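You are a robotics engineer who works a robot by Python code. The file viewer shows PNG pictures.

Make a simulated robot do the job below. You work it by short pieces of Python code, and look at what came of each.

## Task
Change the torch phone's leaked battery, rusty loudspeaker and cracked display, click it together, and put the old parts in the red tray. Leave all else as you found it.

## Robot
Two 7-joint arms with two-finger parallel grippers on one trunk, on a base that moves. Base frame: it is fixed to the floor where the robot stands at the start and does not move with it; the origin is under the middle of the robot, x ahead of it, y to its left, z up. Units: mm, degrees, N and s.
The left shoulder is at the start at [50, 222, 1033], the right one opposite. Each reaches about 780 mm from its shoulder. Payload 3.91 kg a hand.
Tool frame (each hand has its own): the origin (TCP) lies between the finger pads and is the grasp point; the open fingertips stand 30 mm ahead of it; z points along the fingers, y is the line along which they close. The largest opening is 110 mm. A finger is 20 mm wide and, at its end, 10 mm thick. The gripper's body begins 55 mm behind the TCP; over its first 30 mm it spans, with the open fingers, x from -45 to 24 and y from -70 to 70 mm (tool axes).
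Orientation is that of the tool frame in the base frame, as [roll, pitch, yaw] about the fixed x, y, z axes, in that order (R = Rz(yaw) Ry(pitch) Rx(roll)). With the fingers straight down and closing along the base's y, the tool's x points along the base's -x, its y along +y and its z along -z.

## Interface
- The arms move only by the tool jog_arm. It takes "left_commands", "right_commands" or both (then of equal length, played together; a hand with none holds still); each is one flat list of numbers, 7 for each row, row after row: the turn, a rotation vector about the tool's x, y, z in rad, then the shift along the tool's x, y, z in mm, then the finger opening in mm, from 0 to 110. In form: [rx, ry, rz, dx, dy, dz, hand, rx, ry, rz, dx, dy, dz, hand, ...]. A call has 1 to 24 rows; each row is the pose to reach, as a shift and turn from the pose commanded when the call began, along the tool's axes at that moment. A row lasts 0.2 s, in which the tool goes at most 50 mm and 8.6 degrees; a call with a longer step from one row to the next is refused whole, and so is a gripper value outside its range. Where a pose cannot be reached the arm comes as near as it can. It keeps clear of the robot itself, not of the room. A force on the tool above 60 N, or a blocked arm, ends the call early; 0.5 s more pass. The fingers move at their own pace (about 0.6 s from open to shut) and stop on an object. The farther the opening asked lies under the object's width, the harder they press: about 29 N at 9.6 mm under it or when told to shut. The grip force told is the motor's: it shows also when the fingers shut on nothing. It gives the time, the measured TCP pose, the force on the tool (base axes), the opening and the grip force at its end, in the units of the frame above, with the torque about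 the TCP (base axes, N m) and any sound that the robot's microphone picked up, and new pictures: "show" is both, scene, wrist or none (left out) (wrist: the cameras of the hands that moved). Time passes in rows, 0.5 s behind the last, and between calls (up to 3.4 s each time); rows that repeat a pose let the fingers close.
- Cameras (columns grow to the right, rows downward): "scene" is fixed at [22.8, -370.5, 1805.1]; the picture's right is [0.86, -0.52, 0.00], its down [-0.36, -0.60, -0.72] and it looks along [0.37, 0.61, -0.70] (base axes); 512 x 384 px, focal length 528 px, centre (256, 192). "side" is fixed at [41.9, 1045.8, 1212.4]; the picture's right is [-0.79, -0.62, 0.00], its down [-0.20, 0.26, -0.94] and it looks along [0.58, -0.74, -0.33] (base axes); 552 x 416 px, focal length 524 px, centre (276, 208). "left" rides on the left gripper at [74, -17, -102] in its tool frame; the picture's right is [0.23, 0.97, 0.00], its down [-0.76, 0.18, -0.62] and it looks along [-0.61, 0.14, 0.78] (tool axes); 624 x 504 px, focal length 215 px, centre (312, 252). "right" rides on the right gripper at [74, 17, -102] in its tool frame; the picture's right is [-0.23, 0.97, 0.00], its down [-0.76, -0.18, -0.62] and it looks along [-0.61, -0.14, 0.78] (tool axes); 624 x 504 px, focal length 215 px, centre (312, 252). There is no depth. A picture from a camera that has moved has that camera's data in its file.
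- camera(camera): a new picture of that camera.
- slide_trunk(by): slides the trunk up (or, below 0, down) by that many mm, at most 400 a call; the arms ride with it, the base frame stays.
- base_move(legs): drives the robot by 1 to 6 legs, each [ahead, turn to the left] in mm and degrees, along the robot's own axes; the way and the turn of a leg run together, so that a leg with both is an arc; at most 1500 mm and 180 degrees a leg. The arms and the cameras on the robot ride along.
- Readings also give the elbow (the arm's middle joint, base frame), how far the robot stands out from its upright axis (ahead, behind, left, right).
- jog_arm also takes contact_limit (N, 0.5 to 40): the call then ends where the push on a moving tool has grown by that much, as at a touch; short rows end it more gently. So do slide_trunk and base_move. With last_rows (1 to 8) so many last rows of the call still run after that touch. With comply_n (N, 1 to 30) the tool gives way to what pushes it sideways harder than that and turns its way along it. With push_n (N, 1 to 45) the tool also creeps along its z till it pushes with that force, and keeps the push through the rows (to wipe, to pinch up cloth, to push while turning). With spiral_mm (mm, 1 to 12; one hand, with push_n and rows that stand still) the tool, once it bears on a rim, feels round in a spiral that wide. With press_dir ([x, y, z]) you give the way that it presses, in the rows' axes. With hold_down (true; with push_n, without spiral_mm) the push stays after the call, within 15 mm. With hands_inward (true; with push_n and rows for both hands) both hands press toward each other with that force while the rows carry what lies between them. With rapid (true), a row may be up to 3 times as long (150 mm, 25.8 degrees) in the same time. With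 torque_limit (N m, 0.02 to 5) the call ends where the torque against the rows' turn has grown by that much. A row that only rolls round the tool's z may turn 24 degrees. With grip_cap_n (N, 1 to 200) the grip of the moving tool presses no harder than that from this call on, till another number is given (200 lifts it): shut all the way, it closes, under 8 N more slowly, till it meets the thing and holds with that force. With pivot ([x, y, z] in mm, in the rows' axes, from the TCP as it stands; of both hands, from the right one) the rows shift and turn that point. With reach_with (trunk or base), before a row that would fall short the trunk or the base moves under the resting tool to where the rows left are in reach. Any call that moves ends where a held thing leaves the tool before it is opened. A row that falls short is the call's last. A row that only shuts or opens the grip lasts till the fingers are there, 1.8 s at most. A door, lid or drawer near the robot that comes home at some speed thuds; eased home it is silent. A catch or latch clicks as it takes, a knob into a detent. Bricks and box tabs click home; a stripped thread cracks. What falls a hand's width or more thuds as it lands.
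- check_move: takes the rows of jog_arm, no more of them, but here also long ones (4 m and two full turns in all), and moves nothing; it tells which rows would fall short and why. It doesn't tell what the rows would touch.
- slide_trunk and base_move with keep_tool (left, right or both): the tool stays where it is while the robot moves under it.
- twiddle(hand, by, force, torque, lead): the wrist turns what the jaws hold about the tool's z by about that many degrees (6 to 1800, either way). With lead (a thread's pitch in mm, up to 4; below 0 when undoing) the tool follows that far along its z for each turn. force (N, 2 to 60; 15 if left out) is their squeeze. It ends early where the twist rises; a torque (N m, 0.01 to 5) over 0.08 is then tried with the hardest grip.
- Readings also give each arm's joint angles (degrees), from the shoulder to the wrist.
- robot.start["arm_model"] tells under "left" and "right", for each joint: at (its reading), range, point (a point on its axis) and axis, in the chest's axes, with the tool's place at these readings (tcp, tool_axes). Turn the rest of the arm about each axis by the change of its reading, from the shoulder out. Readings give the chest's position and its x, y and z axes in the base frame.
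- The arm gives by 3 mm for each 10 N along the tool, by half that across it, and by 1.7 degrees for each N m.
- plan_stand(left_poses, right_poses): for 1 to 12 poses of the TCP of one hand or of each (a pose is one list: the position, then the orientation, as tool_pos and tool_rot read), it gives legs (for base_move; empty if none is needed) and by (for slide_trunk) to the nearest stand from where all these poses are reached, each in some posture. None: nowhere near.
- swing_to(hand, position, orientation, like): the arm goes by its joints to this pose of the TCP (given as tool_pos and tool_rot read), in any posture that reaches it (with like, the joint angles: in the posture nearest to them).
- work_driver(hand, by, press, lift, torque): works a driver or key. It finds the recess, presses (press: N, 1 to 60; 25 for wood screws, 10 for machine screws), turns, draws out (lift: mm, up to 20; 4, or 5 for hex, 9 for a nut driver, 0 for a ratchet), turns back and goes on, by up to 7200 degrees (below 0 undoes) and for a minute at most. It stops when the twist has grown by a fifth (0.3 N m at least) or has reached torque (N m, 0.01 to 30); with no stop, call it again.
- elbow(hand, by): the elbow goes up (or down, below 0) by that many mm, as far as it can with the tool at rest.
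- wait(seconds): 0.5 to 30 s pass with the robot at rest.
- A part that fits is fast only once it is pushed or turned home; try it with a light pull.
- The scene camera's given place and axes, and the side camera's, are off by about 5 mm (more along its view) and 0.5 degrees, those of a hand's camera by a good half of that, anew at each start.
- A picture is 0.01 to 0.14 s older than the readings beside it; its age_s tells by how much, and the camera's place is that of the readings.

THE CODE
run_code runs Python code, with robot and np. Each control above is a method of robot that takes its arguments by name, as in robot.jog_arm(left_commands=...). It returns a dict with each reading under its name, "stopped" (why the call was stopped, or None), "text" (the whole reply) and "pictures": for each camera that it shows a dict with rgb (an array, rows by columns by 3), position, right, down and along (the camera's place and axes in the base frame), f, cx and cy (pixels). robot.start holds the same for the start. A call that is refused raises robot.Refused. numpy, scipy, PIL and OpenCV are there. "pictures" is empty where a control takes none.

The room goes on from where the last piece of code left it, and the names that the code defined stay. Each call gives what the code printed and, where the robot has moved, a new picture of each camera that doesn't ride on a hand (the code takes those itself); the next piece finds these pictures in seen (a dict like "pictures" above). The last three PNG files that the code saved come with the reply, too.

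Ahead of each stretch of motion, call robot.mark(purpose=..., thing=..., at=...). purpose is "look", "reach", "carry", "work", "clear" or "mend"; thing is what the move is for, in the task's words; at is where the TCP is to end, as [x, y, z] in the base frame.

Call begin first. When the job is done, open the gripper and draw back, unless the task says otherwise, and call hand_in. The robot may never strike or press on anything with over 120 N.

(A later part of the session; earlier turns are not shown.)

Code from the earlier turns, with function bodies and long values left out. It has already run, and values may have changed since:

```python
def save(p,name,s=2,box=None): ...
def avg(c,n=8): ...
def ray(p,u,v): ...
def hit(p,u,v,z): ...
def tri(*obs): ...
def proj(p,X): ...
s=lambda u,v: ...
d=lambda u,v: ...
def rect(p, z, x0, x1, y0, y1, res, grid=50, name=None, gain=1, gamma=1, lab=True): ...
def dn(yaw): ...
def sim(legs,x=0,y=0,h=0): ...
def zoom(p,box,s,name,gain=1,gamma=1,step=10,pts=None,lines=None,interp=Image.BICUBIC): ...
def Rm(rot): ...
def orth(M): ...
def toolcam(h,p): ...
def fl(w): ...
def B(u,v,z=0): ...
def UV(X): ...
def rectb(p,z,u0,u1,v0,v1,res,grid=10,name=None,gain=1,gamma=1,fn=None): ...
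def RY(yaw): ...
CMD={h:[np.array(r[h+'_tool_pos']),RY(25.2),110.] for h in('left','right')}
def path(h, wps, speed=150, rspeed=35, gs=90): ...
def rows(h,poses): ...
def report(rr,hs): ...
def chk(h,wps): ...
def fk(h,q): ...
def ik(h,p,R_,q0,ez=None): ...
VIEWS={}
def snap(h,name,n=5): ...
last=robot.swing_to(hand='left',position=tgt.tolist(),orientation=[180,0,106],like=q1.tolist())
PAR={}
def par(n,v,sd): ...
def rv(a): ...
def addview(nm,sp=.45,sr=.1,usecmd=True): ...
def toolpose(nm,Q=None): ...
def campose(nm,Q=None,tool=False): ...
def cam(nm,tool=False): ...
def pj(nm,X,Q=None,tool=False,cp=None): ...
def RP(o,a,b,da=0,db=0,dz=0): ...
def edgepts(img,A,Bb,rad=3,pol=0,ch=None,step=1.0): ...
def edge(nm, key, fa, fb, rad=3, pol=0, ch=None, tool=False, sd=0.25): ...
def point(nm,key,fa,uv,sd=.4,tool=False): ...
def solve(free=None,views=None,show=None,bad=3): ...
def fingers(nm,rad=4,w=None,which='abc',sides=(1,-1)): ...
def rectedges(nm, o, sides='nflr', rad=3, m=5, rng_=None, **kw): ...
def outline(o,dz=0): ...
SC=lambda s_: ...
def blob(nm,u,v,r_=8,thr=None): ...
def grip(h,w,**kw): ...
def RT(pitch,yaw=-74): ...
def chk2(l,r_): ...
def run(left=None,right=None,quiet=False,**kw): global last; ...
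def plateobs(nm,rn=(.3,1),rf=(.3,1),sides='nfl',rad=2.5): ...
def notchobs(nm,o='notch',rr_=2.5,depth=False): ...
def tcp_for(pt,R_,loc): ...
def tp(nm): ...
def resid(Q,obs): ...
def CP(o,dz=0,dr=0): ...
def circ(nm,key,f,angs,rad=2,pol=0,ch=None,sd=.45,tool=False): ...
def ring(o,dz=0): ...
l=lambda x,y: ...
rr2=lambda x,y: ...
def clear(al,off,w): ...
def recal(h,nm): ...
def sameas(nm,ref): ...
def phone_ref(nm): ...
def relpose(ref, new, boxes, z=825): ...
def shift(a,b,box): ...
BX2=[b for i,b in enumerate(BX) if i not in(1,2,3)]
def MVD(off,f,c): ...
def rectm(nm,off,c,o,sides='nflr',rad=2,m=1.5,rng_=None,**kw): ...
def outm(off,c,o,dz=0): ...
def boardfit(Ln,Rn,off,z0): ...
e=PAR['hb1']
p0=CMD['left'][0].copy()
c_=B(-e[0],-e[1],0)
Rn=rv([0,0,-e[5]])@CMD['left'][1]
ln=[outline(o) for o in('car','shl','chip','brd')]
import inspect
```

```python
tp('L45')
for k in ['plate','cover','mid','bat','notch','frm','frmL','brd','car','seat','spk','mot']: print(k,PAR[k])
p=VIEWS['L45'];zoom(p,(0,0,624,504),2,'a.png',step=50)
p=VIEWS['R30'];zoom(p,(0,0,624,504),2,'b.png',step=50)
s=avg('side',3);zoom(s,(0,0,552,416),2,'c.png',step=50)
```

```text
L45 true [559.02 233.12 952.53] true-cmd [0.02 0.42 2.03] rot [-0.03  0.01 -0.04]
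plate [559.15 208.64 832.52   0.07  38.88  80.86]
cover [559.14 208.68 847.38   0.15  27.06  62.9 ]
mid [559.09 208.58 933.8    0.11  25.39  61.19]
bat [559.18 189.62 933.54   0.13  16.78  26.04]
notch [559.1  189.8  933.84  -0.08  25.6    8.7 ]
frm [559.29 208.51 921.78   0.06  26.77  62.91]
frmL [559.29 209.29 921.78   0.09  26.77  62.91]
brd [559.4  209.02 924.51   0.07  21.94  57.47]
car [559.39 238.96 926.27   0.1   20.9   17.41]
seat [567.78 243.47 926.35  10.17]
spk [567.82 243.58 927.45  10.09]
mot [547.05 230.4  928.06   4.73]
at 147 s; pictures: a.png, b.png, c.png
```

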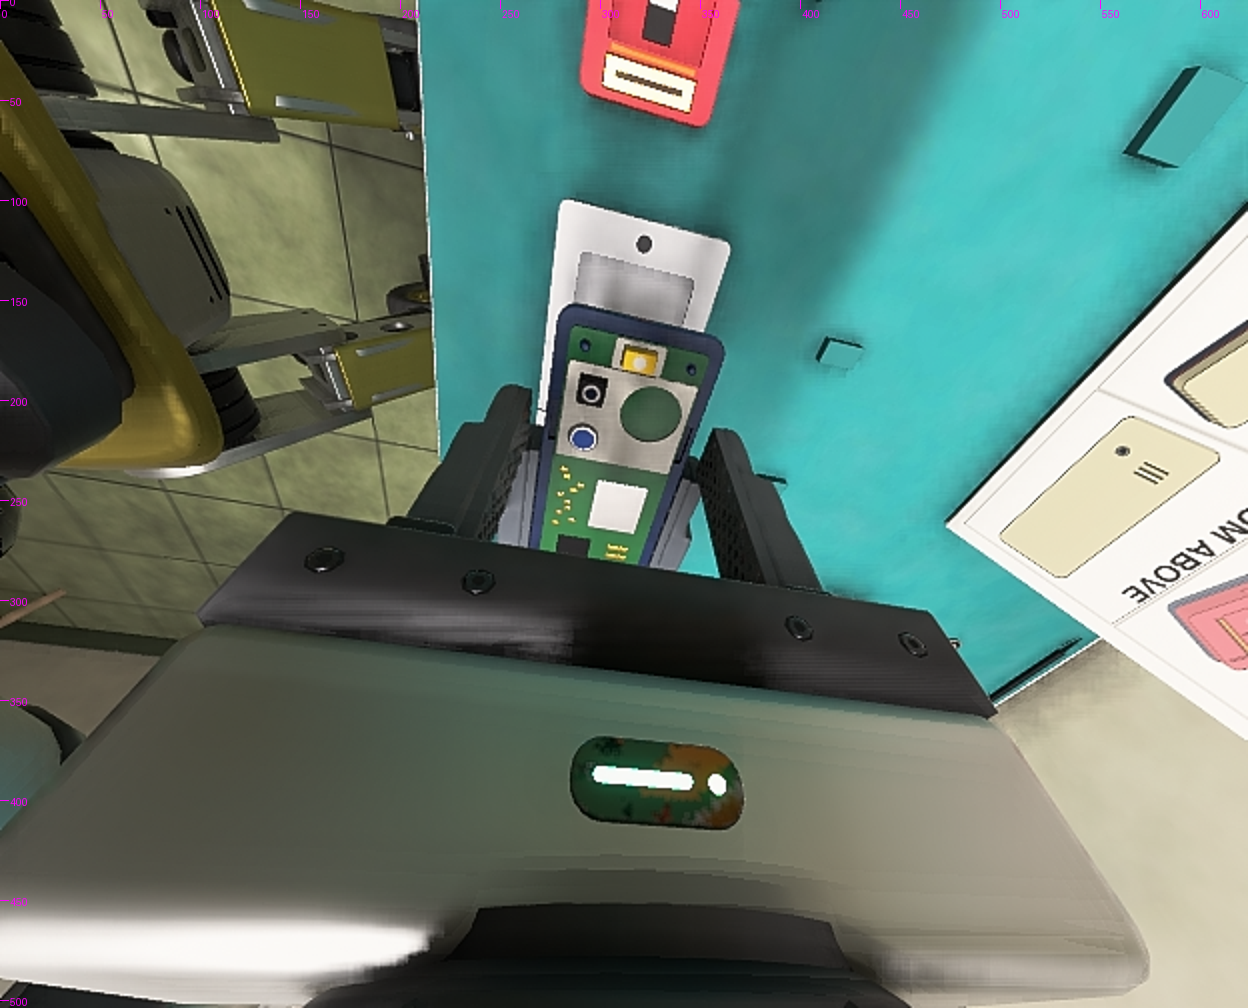

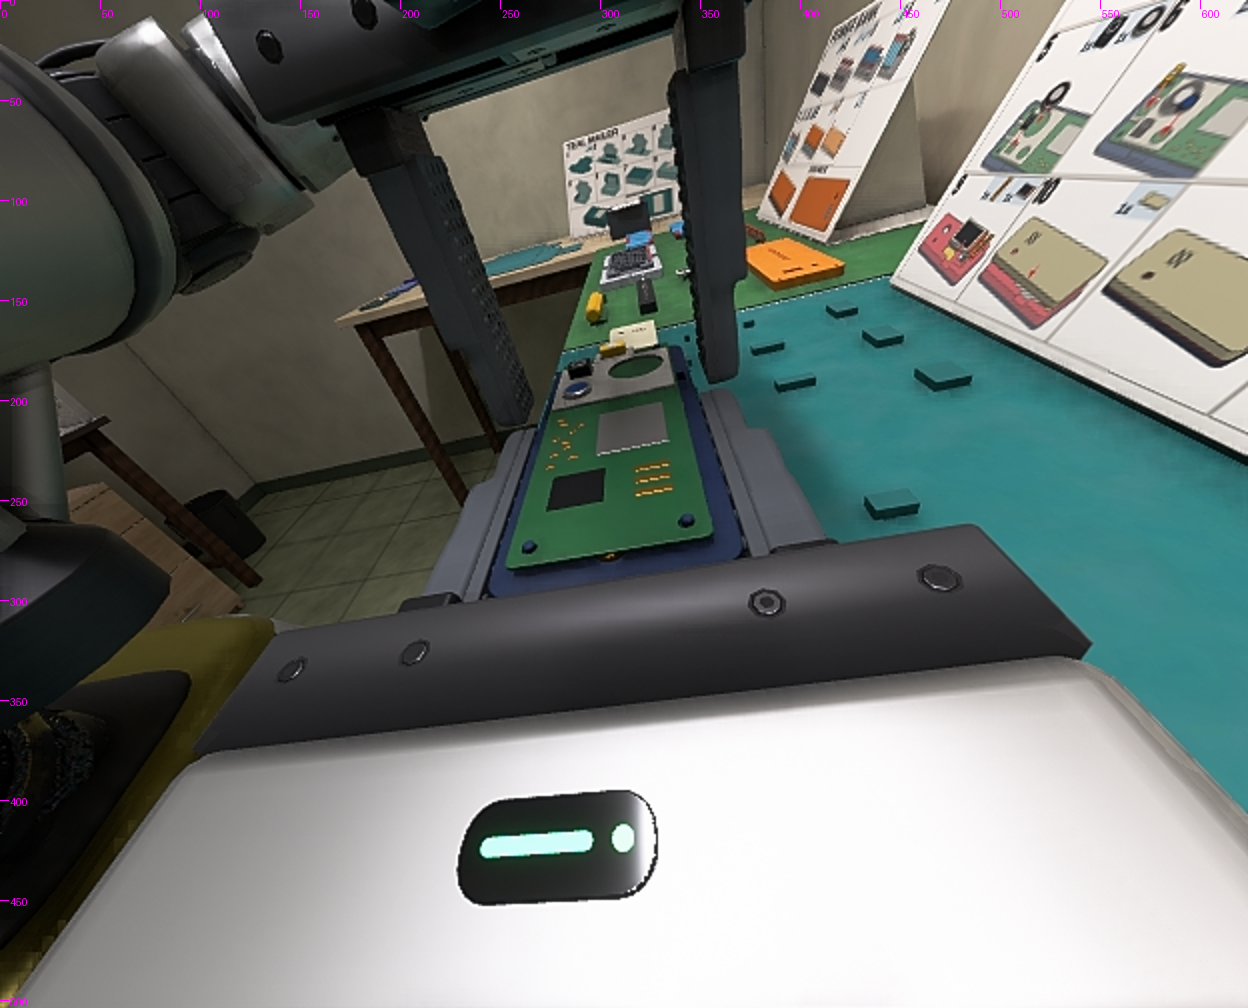

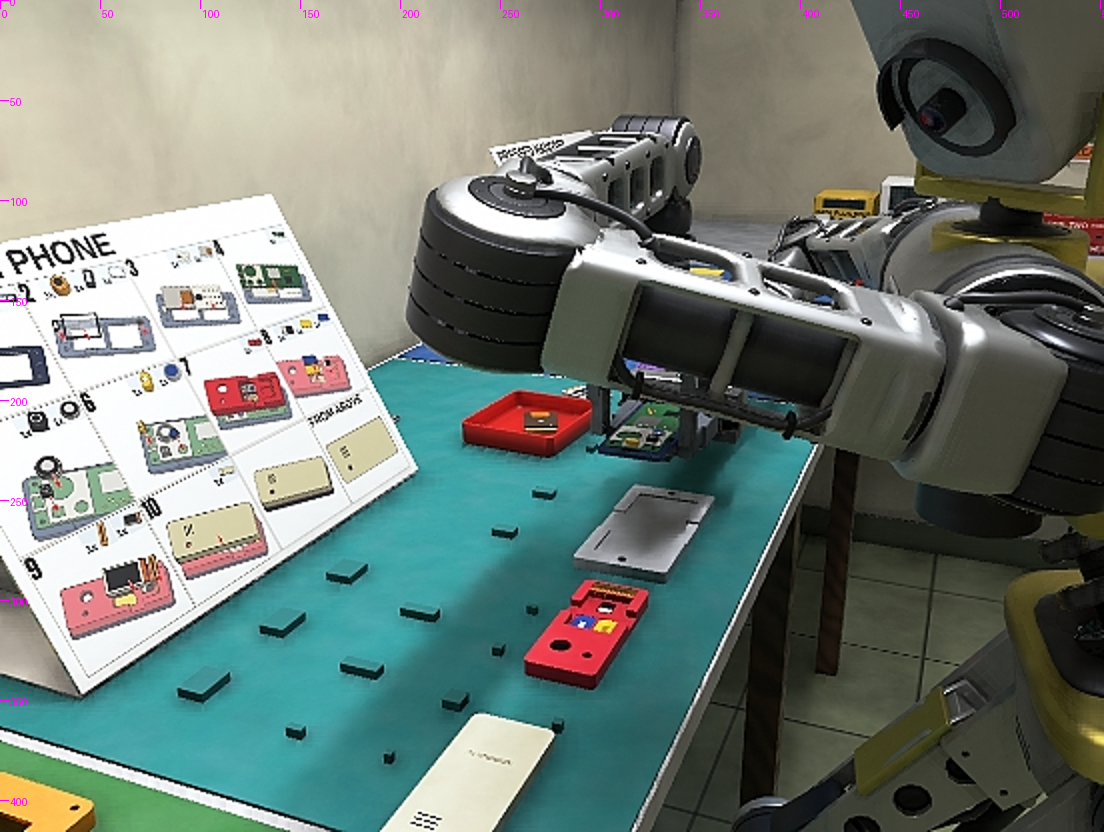

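```python
recal('left','L45')
print(UV(CMD['left'][0]))
tgt=B(559.3,233.1,949.5)
robot.mark(purpose='reach',thing='phone front frame',at=tgt.tolist())
run(left=path('left',[(tgt,None,58)],speed=12,gs=20))
grip('left',42)
snap('left','L46');snap('right','R31')
zoom(VIEWS['L46'],(220,90,420,300),5,'a.png');zoom(VIEWS['R31'],(220,140,420,310),6,'b.png',gamma=.7)
```

```text
[559.02 233.12 952.53]
left uvz [559.75 231.69 948.6 ] err [ 0.45 -1.41 -0.9 ] rerr [-0.    0.    0.03] F [0.36 0.52 1.1 ] T [-0.01 -0.02  0.01] w 58.0 g 0.1 J [103.6, 15.7, -81.5, 115.4, 107.2, -95.2, 2.3] elb [387.0, 651.2, 1105.0]
  t 148.3 stopped: None ["left joints allow a turn about the tool's z of: [170.0, -210.0]"]
left uvz [559.77 231.78 948.6 ] err [ 0.47 -1.32 -0.9 ] rerr [-0.    0.    0.03] F [ 0.58 -0.17  0.1 ] T [-0.02  0.02 -0.01] w 53.4 g 29.2 J [103.6, 15.7, -81.5, 115.4, 107.2, -95.2, 2.3] elb [387.0, 651.2, 1105.0]
  t 149.1 stopped: None ["left joints allow a turn about the tool's z of: [170.0, -210.0]"]
at 149 s; pictures: scene, side, a.png, b.png
```

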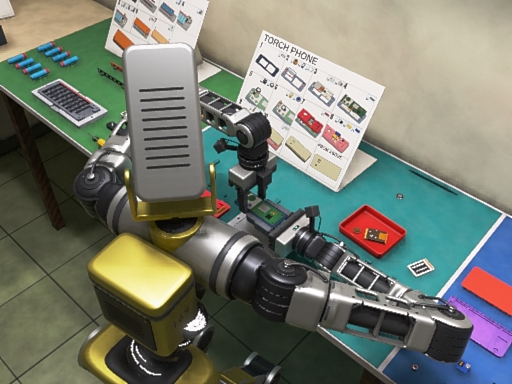

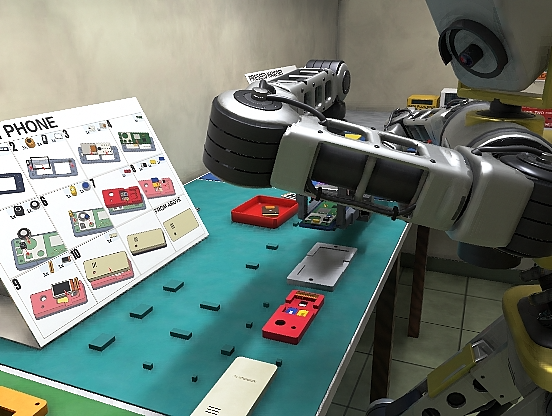

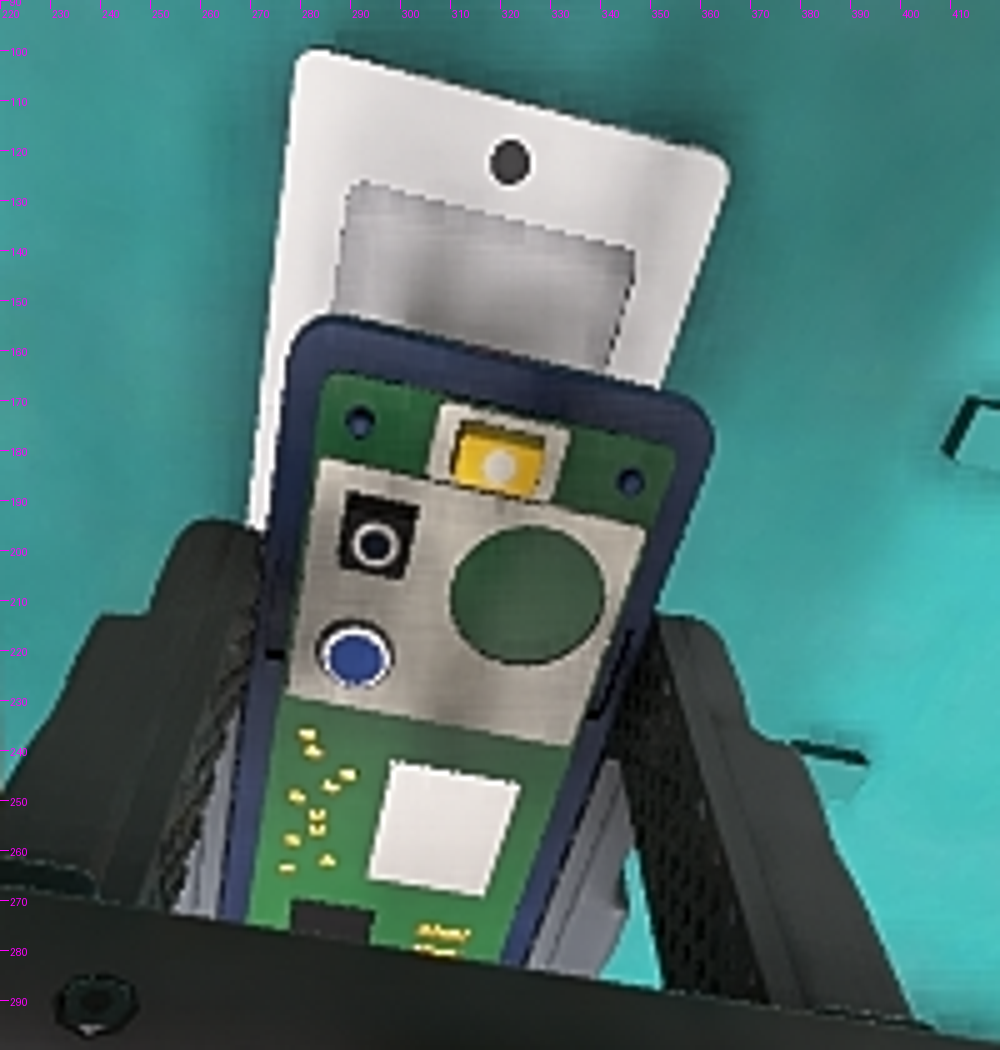

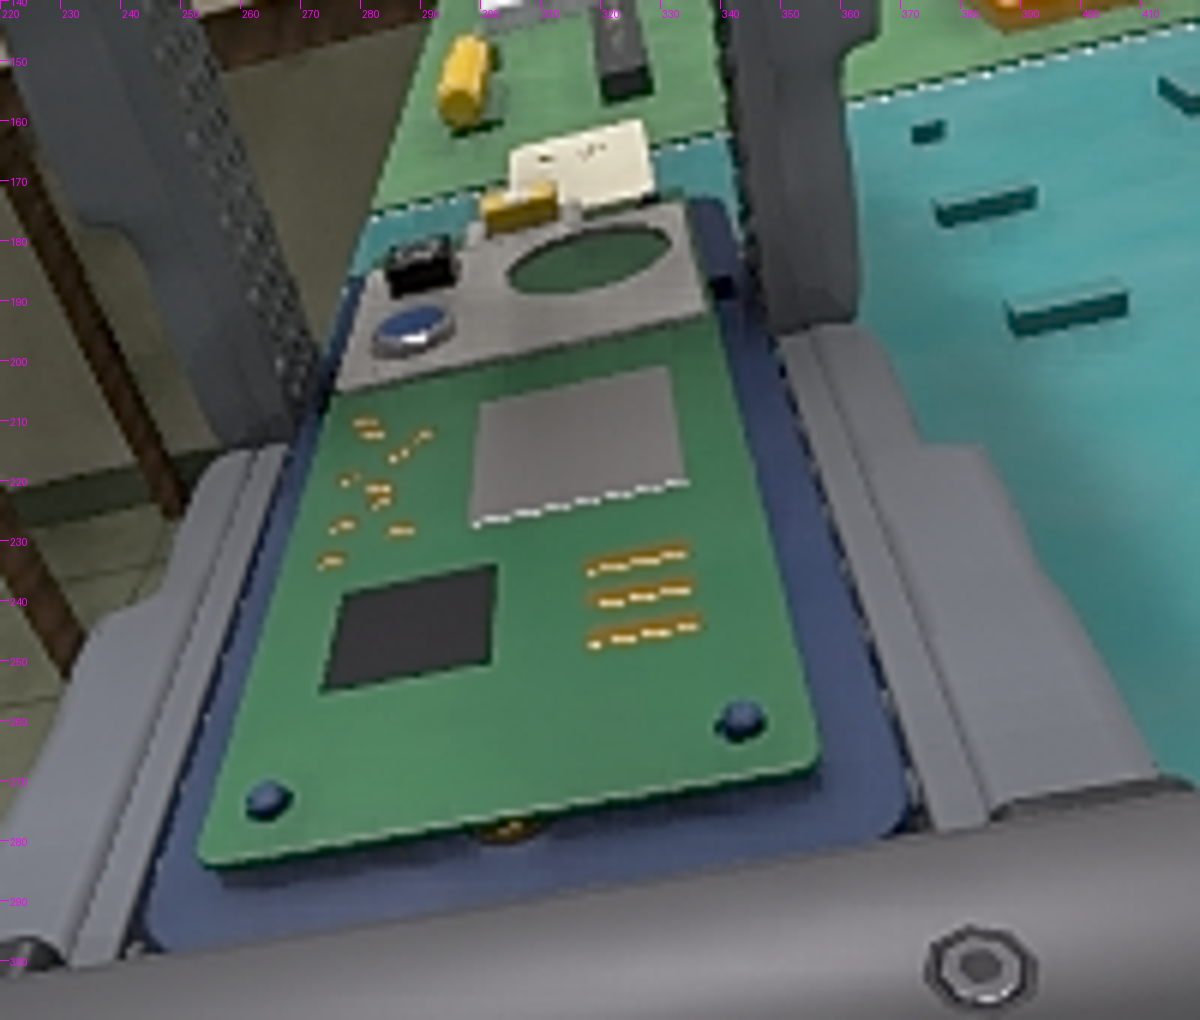

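```python
print([k for k in PAR if not k.startswith('v_')])
print({k:PAR[k] for k in PAR if k.startswith('o') or k.startswith('b')})
print(PAR['fing'])
addview('L46');sameas('R31','R12')
boardfit('L46','R31','ob46',0)
tp('L46')
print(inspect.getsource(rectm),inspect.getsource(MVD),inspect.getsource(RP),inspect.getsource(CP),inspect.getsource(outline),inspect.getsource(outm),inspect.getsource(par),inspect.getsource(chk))
```

```text
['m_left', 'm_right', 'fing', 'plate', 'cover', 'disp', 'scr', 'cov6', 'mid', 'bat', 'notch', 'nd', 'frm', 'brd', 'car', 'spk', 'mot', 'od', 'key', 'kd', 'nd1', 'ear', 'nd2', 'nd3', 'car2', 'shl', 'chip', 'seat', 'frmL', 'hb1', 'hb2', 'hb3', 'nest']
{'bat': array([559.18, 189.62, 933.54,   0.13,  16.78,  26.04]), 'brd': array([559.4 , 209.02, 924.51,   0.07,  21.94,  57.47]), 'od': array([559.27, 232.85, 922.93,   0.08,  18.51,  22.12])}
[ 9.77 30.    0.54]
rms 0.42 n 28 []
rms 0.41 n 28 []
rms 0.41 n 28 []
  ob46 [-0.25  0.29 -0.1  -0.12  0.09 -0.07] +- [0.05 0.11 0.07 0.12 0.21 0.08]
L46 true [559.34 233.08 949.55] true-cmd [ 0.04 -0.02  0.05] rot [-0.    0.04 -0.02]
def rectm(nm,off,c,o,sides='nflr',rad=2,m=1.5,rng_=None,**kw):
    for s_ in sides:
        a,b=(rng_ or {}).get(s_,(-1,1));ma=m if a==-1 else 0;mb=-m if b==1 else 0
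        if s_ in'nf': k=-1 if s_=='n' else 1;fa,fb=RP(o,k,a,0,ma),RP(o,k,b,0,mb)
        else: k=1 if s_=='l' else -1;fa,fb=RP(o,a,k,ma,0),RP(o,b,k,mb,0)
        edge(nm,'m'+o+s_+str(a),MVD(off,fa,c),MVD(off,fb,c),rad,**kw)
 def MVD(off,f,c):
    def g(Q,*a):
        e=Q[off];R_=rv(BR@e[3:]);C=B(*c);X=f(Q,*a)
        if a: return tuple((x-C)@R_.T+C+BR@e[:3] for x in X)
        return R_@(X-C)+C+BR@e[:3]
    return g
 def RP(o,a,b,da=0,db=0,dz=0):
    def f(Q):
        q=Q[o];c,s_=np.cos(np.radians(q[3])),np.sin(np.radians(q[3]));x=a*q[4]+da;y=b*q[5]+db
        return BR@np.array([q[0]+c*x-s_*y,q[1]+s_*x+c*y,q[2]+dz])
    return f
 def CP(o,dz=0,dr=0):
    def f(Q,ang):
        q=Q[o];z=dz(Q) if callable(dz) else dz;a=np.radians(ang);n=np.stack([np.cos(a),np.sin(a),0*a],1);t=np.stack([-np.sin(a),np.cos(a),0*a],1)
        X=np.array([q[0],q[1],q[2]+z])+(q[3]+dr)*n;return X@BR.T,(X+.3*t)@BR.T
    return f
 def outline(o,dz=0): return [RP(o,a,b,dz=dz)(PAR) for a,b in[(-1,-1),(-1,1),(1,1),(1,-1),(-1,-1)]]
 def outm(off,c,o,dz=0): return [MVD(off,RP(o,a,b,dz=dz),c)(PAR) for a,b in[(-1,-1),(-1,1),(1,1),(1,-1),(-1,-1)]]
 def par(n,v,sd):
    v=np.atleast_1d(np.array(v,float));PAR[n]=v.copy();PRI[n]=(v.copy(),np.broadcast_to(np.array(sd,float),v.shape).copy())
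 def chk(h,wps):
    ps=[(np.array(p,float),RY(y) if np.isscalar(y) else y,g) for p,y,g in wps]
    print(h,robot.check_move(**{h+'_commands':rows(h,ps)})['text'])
at 149 s; pictures: none, as the robot has not moved
```

```python
t1=B(559.3,100,912.5)
chk('right',[(t1,RT(90),62),(B(610,45,930),RT(66),50),(B(760,0,965),RT(10,-55),36),(B(912,28,905),RY(-9),30),(B(916,28.5,853),RY(-9),24)])
print(UV(hit(seen['scene'],373,231,830)),UV(hit(seen['scene'],400,197,826)),UV(hit(seen['scene'],421,267,828)))
for q in[(340,228),(365,206),(406,232),(382,254)]:print(UV(hit(seen['scene'],*q,845)))
robot.mark(purpose='clear',thing='phone front frame',at=t1.tolist())
run(right=path('right',[(None,None,63)],gs=40)+[(CMD['right'][0],CMD['right'][1],63)],quiet=True)
report(last,['left','right'])
snap('left','L47',3)
for b in[(280,150,360,200),(275,230,330,280),(280,95,365,140)]:print(shift('L46','L47',b))
```

```text
right every row is in reach
[752.07  14.75 830.  ] [904.75  31.36 826.  ] [ 735.58 -128.91  828.  ]
[692.75  73.59 845.  ]
[796.91  71.63 845.  ]
[790.89 -51.59 845.  ]
[693.26 -46.7  845.  ]
left uvz [559.65 231.72 948.4 ] err [ 0.35 -1.38 -1.1 ] rerr [0.1  0.1  0.03] F [ 0.65 -0.29  0.  ] T [-0.    0.02  0.03] w 53.4 g 28.5 J [103.6, 15.7, -81.5, 115.4, 107.2, -95.2, 2.3] elb [387.0, 651.2, 1105.0]
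right uvz [558.98 188.74 911.7 ] err [-0.32 -1.26 -1.2 ] rerr [ 0.04 -0.09  0.1 ] F [ 0.74 -1.04  0.2 ] T [ 0.05 -0.02 -0.03] w 62.6 g 0.1 J [68.0, 69.4, -99.5, 139.2, 32.9, 14.8, -152.2] elb [562.7, -121.6, 986.5]
  t 150.5 stopped: None ["right joints allow a turn about the tool's z of: [360.0, -120.0]"]
(array([0.06, 0.04], dtype=float32), 0.991)
(array([0., 0.], dtype=float32), 0.995)
(array([0.19, 0.04], dtype=float32), 0.994)
at 151 s; pictures: scene, side
```

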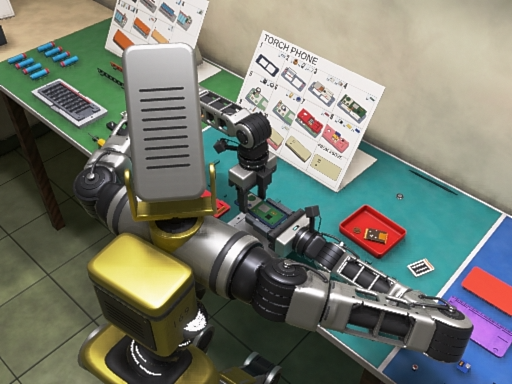

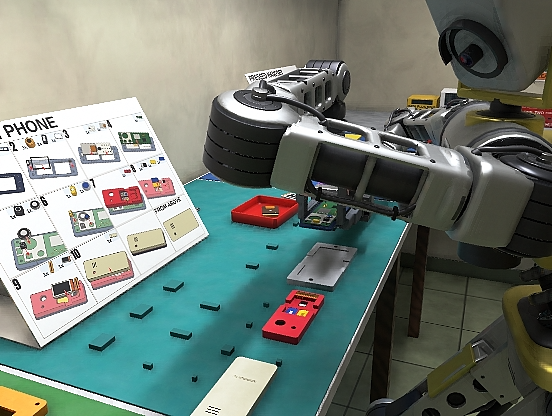

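```python
pre=B(910,29,905)
robot.mark(purpose='clear',thing='phone front frame',at=B(559.3,100,912.5).tolist())
run(right=path('right',[(B(559.3,135,912.5),None,63),(B(559.3,100,912.5),None,63)],speed=90),quiet=True)
robot.mark(purpose='carry',thing='phone front frame (right hand goes to the new loudspeaker)',at=B(559.3,233.2,871).tolist())
pr=path('right',[(B(610,45,930),RT(66),55),(B(760,0,965),RT(10,-55),40),(pre,RY(-9),32)],speed=150,rspeed=33)
pl=path('left',[(B(559.3,233.2,871),None,None)],speed=30)
print(len(pr),len(pl))
run(left=pl,right=pr)
snap('left','L48');snap('right','R32')
zoom(VIEWS['L48'],(200,60,440,300),4.5,'a.png');zoom(VIEWS['R32'],(0,0,624,504),2,'b.png',step=50)
```

```text
23 16
left uvz [559.02 233.15 869.8 ] err [-0.28 -0.05 -1.2 ] rerr [-0.    0.    0.03] F [-0.7   0.82 -0.2 ] T [-0.   -0.05 -0.02] w 53.4 g 28.9 J [95.3, 15.9, -90.1, 119.1, 95.2, -88.8, 3.8] elb [392.9, 657.6, 1066.5]
right uvz [909.7   27.42 904.6 ] err [-0.3  -1.58 -0.4 ] rerr [-0.09  0.04  0.3 ] F [0.47 0.91 0.2 ] T [-0.01 -0.01  0.01] w 32.5 g 0.2 J [96.8, 23.9, -93.0, 41.0, -85.8, 94.6, -128.8] elb [639.8, 100.9, 1071.1]
  t 157.3 stopped: None ["left joints allow a turn about the tool's z of: [170.0, -170.0]", "right joints allow a turn about the tool's z of: [300.0, -40.0]"]
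at 157 s; pictures: scene, side, a.png, b.png
```

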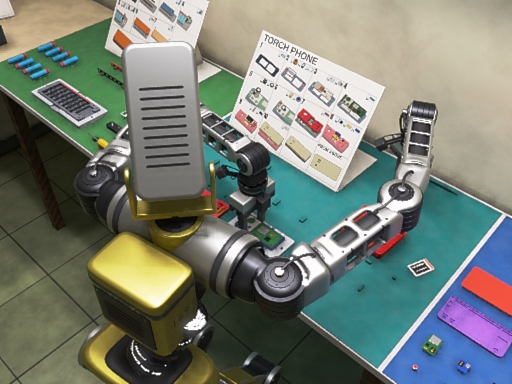

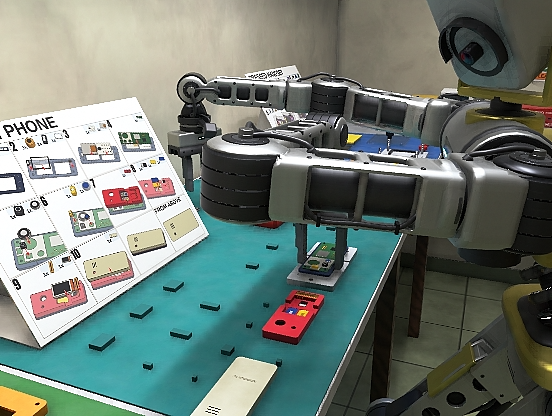

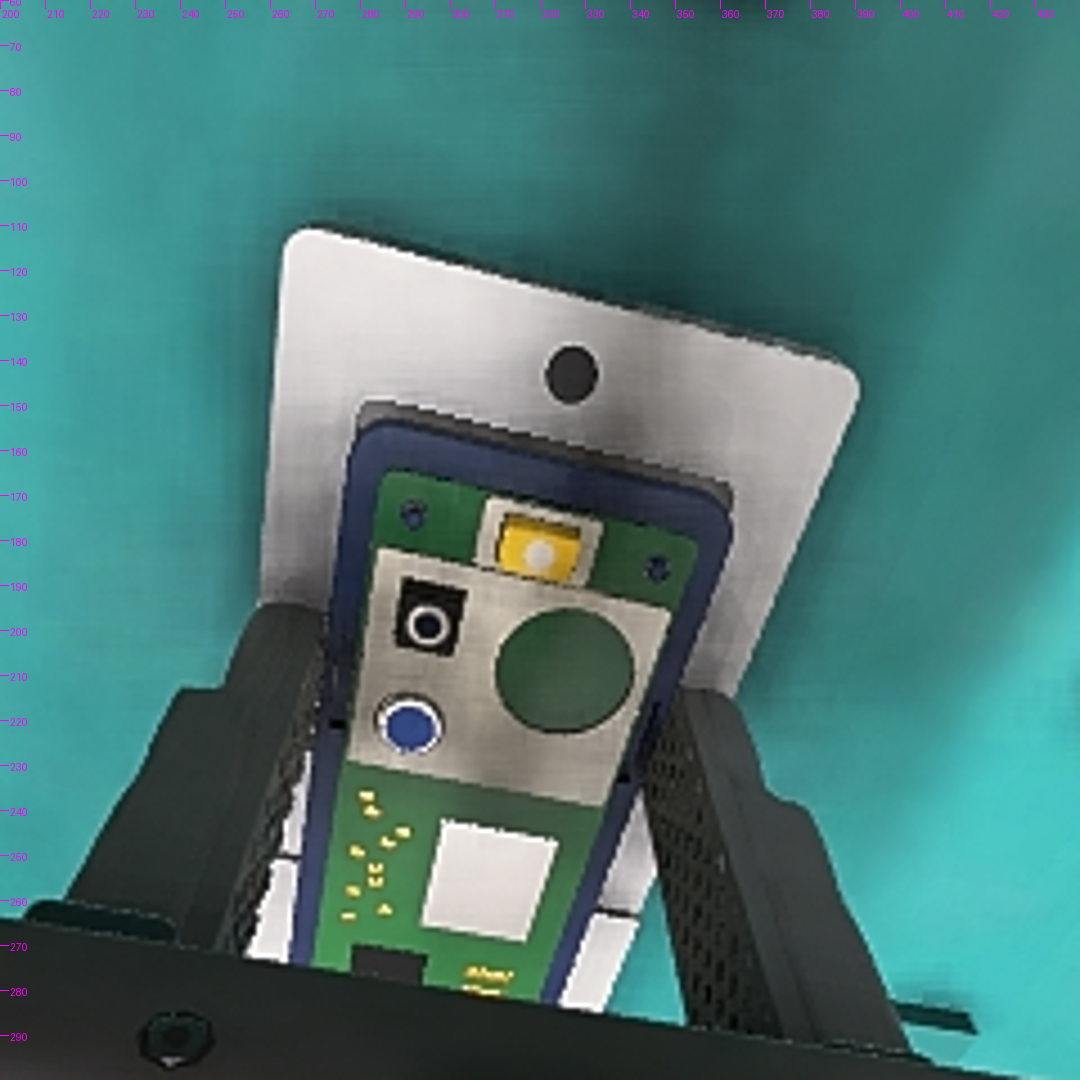

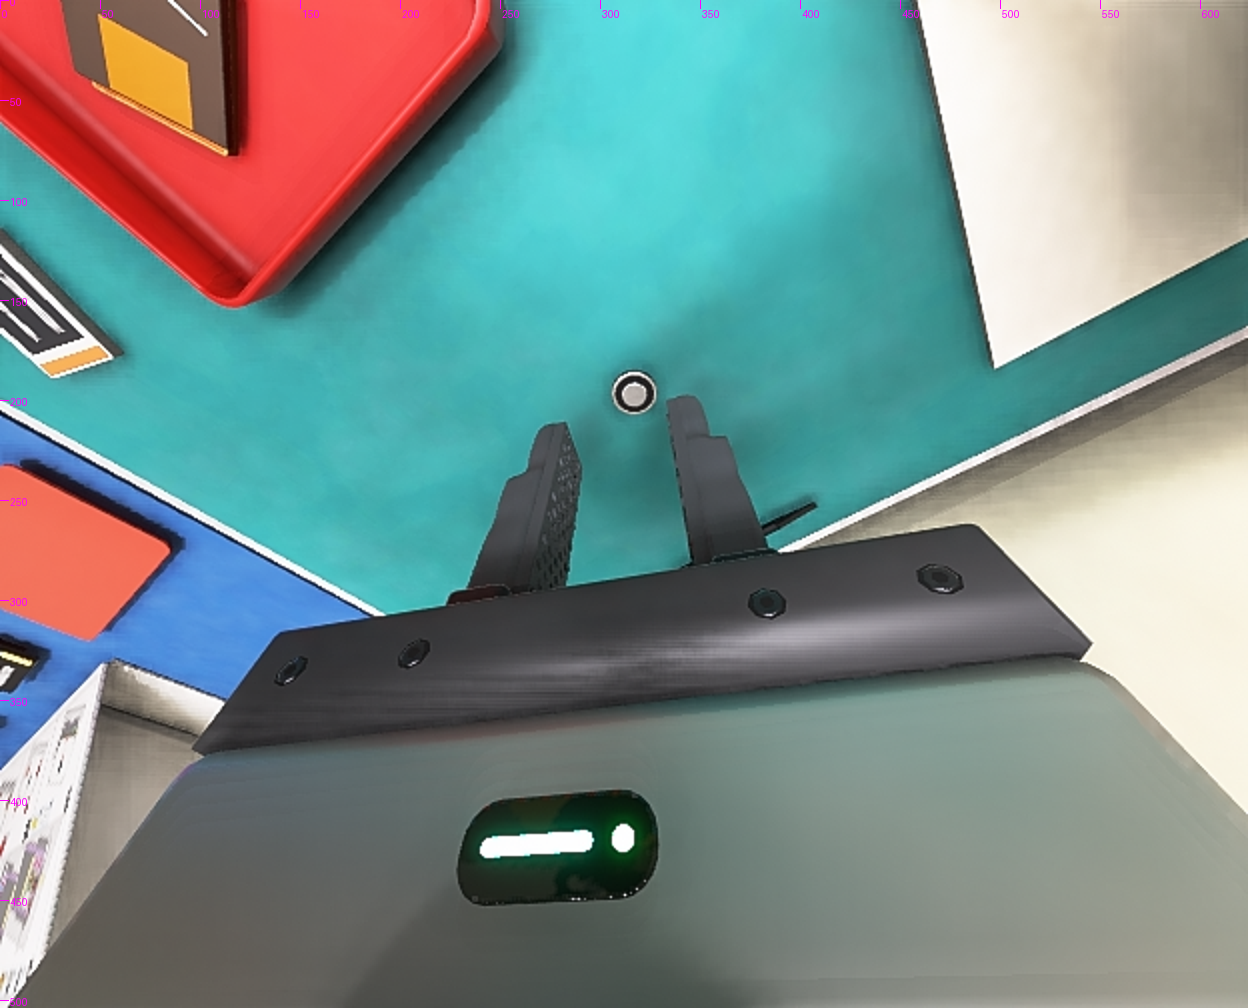

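```python
print(PAR['nest'])
for b in[(280,150,360,200),(275,230,330,280)]:print(shift('L46','L48',b))
addview('L48',.8,.12)
for it in range(3):
    plateobs('L48',(.5,1),(.5,1),rad=3 if it==0 else 1.5)
    solve(free=['v_L48'],views=['L48'],show=[])
a,R_=tp('L48')
a0,R0=toolpose('L46')
def carry(X,f,t):
    a0,R0=f;a,R_=t;return (np.array(X)-a0)@R0@R_.T+a
fo=carry(outline('frm'),(a0,R0),(a,R_));print(np.array([UV(x) for x in fo]))
zoom(VIEWS['L48'],(240,90,410,240),6,'a.png',lines=[outline('plate'),outline('nest'),fo])
addview('R32')
zoom(VIEWS['R32'],(295,175,340,220),20,'b.png')
print(UV(hit(cam('R32'),316.7,196,826.5)))
```

```text
[559.2  208.6  832.45   0.07  27.6   63.6 ]
(array([-0.02, -0.18], dtype=float32), 0.832)
(array([-0.16, -0.09], dtype=float32), 0.97)
rms 0.3 n 4 []
rms 0.32 n 4 []
rms 0.32 n 4 []
L48 true [558.84 233.48 869.9 ] true-cmd [-0.46  0.28 -1.1 ] rot [ 0.02  0.01 -0.03]
[[532.09 145.99 842.08]
 [531.98 271.81 842.13]
 [585.53 271.86 842.16]
 [585.64 146.04 842.1 ]
 [532.09 145.99 842.08]]
[917.13  28.73 826.5 ]
at 157 s; pictures: a.png, b.png
```

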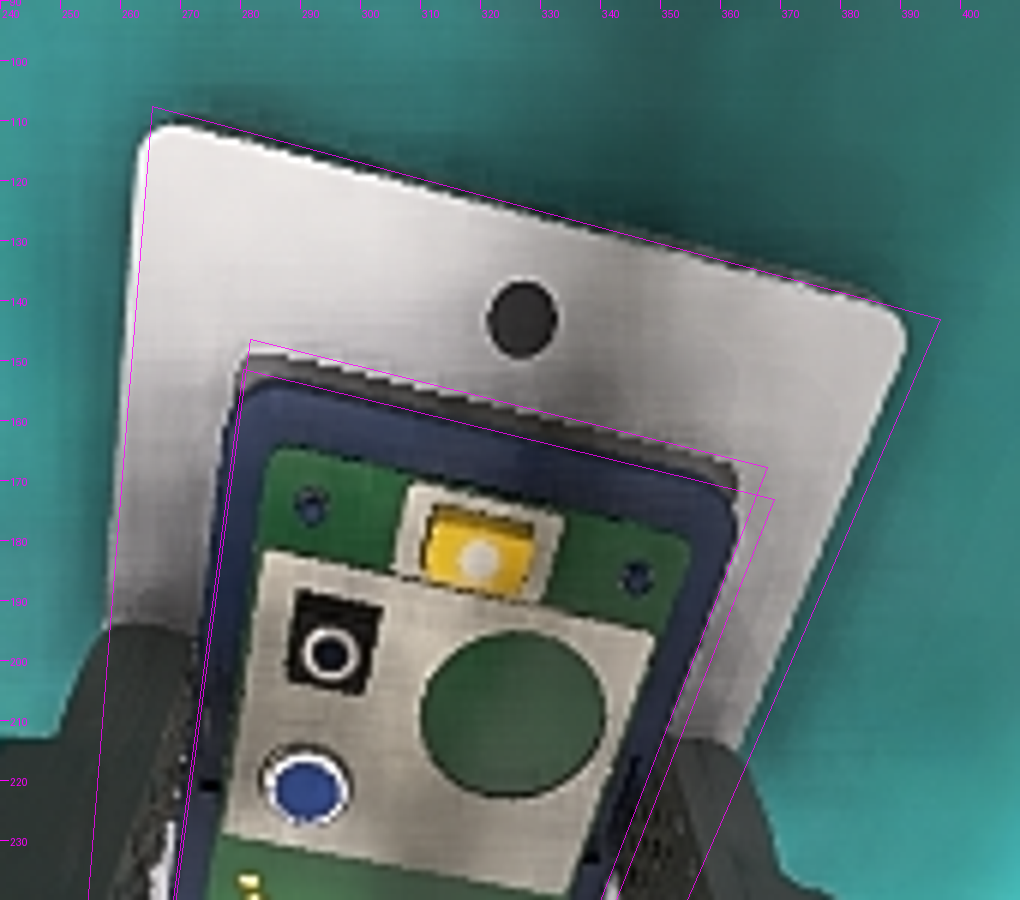

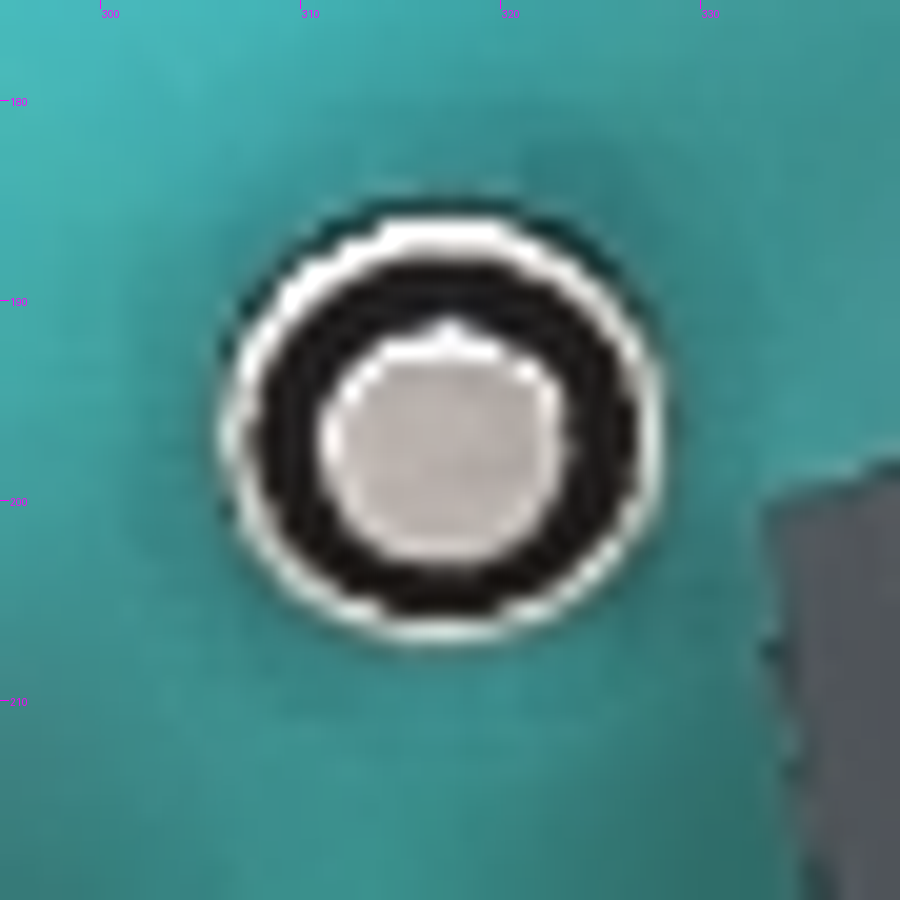

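```python
zoom(cam('L48'),(240,90,410,240),6,'a.png',lines=[outline('plate'),outline('nest'),fo])
par('nsp',[917.1,28.7,826.3,10.05],[3,3,.6,.15])
for it in range(2):
    print(circ('R32','nsp',CP('nsp'),np.arange(0,360,15),1.5,ch=[1,0,0]))
    solve(free=['nsp'],views=['R32'])
zoom(cam('R32'),(295,175,340,220),20,'b.png',lines=[CP('nsp')(PAR,np.arange(0,361,10.))[0]])
zoom(cam('L21'),(270,160,370,260),9,'c.png')
tp('L21');tp('L22');print(VIEWS['L21']['w'],VIEWS['L22']['w'])
```

```text
21
rms 0.73 n 1 []
  nsp [917.64  28.49 825.79   9.44] +- [0.25 0.2  0.59 0.08]
20
rms 1.4 n 1 [(('R32', 'nsp'), [0.1, 0.2, -0.1, 0.2, 0.8, 1.2, 1.4, 0.0, 0.0, 0.0, 0.4, 0.3, 0.3, 1.3, 1.0, 0.7, 0.5, -0.0, -0.1, 0.1])]
  nsp [917.68  28.46 825.71   9.33] +- [0.25 0.22 0.59 0.09]
L21 true [571.45 241.88 956.31] true-cmd [ 0.14  0.03 -0.19] rot [ 0.08 -0.07  0.07]
L22 true [571.48 241.92 956.31] true-cmd [ 0.17  0.07 -0.19] rot [ 0.08 -0.07  0.07]
25.0 18.4
at 157 s; pictures: a.png, b.png, c.png
```

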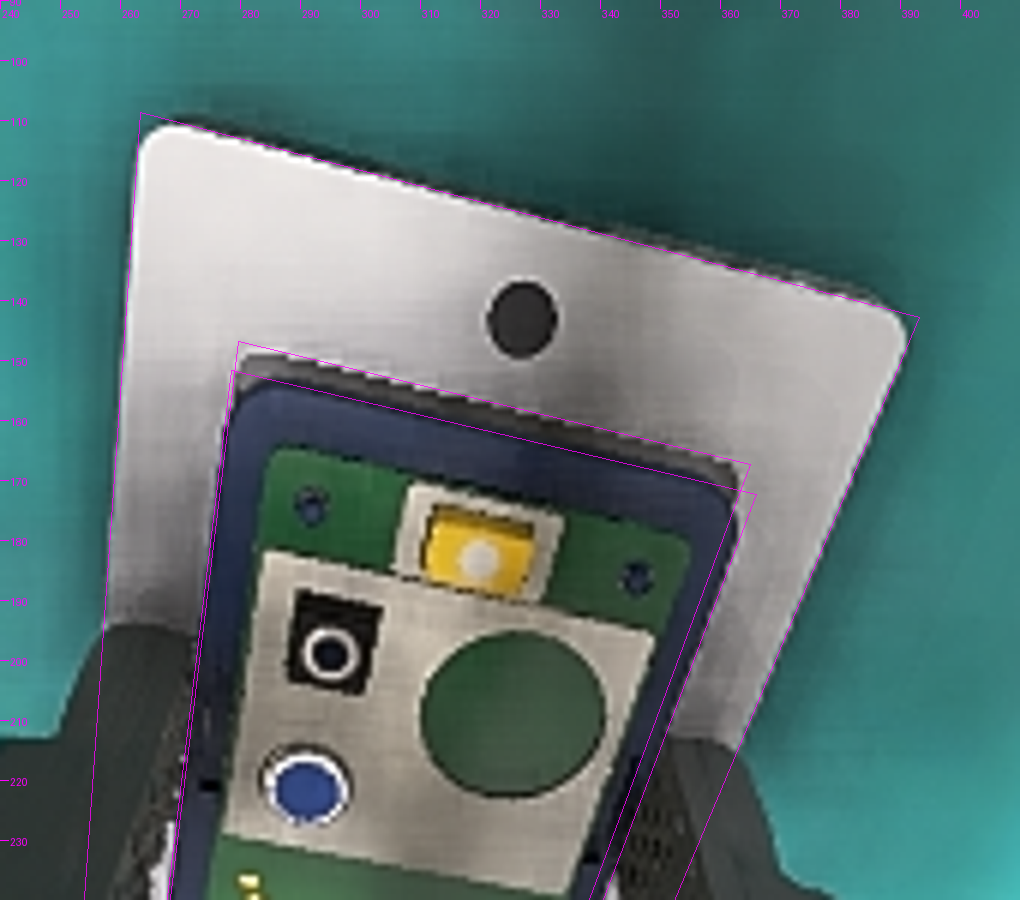

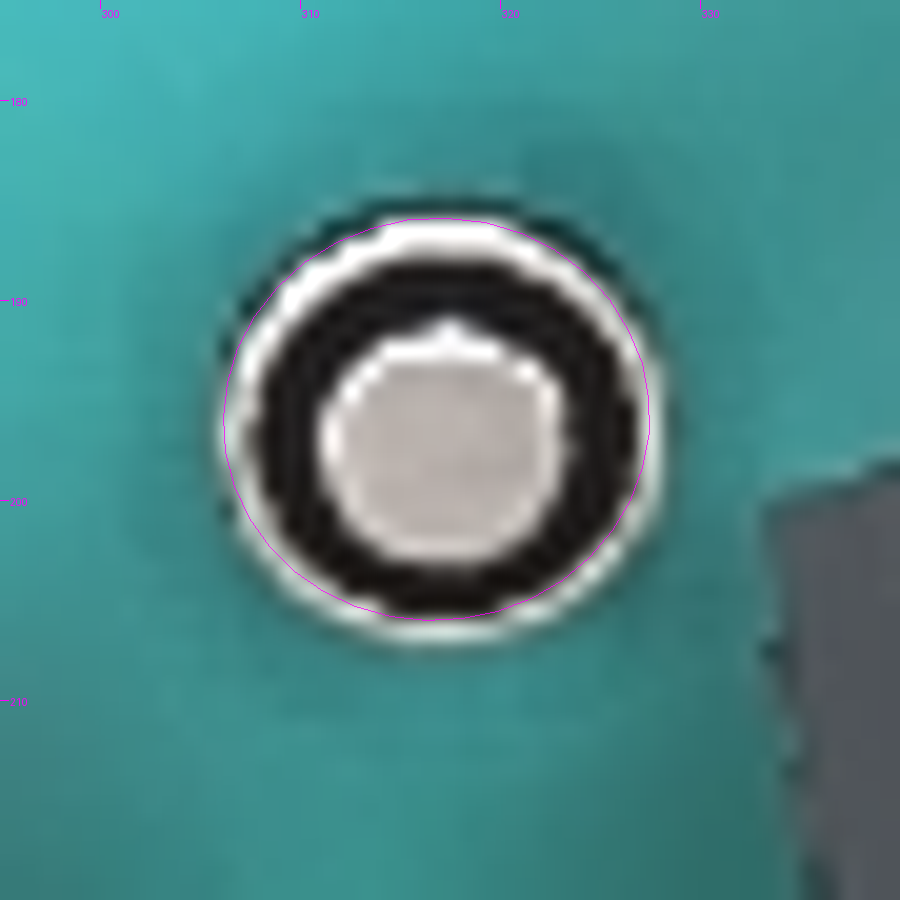

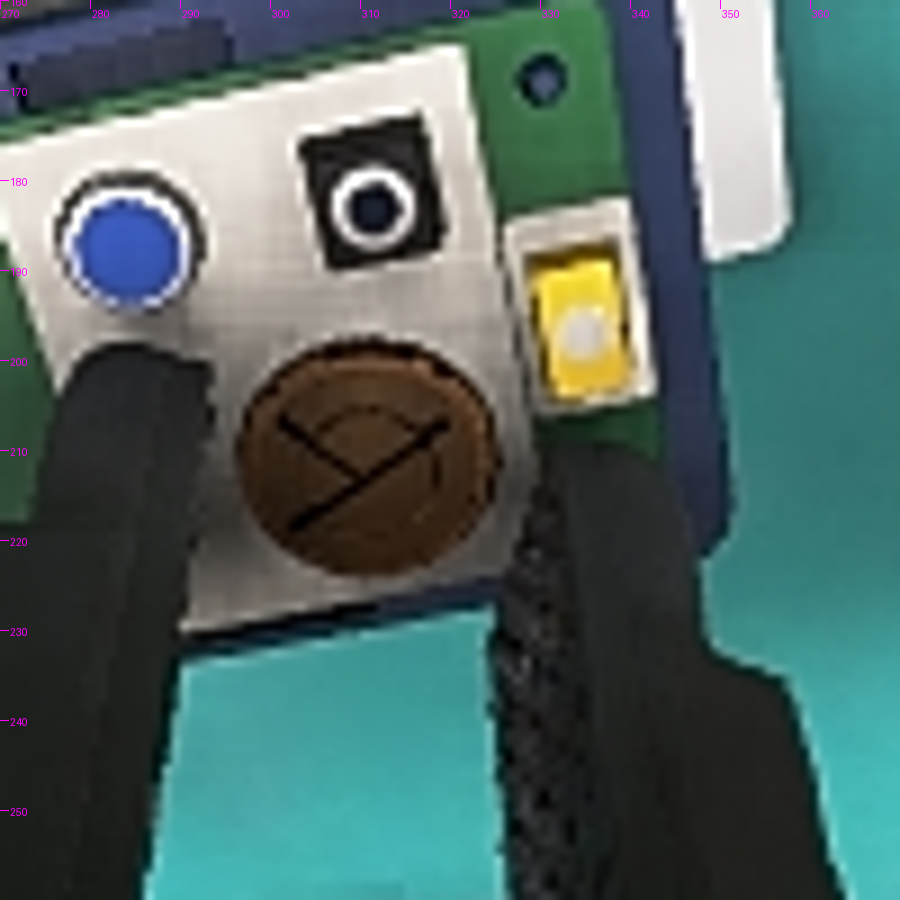

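```python
recal('left','L48')
t=B(559.2,233.1,861.9)
robot.mark(purpose='carry',thing='phone front frame',at=t.tolist())
run(left=path('left',[(B(559.2,233.1,866.5),None,None),(t,None,None)],speed=7),contact_limit=2.5)
snap('left','L49');addview('L49',.8,.12)
for it in range(3):
    plateobs('L49',(.5,1),(.5,1),rad=3 if it==0 else 1.5)
    solve(free=['v_L49'],views=['L49'],show=[])
a,R_=tp('L49')
for b in[(280,150,360,200),(275,230,330,280),(285,185,345,230)]:print(shift('L48','L49',b))
fo=carry(outline('frm'),toolpose('L46'),(a,R_));print(np.array([UV(x) for x in fo]))
zoom(cam('L49'),(240,90,410,290),5,'a.png')
```

```text
left uvz [560.17 232.81 862.1 ] err [ 0.97 -0.29 -0.5 ] rerr [-0.1  -0.1  -0.07] F [0.3  0.33 1.1 ] T [-0.01 -0.01 -0.01] w 53.4 g 28.8 J [94.6, 15.9, -90.7, 119.1, 94.2, -88.3, 3.8] elb [393.8, 653.0, 1060.5]
  t 159.3 stopped: stopped in row 7 (left hand): the force on the tool changed by as much as was asked; the commanded pose now lies on the row's line, as far along as the tool got ["left joints allow a turn about the tool's z of: [170.0, -170.0]", "stopped in row 7 (left hand): the force on the tool changed by as much as was asked; the commanded pose now lies on the row's line, as far along as the tool got"]
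rms 0.42 n 4 []
rms 0.43 n 4 []
rms 0.43 n 4 []
L49 true [559.45 233.06 863.68] true-cmd [ 0.25 -0.04  1.08] rot [-0.02 -0.04 -0.07]
(array([ 0.04, -0.01], dtype=float32), 0.887)
(array([-0.02,  0.29], dtype=float32), 0.972)
(array([ 0.01, -0.13], dtype=float32), 0.982)
[[532.66 145.57 835.89]
 [532.64 271.39 835.86]
 [586.19 271.4  835.93]
 [586.21 145.58 835.96]
 [532.66 145.57 835.89]]
at 159 s; pictures: scene, side, a.png
```

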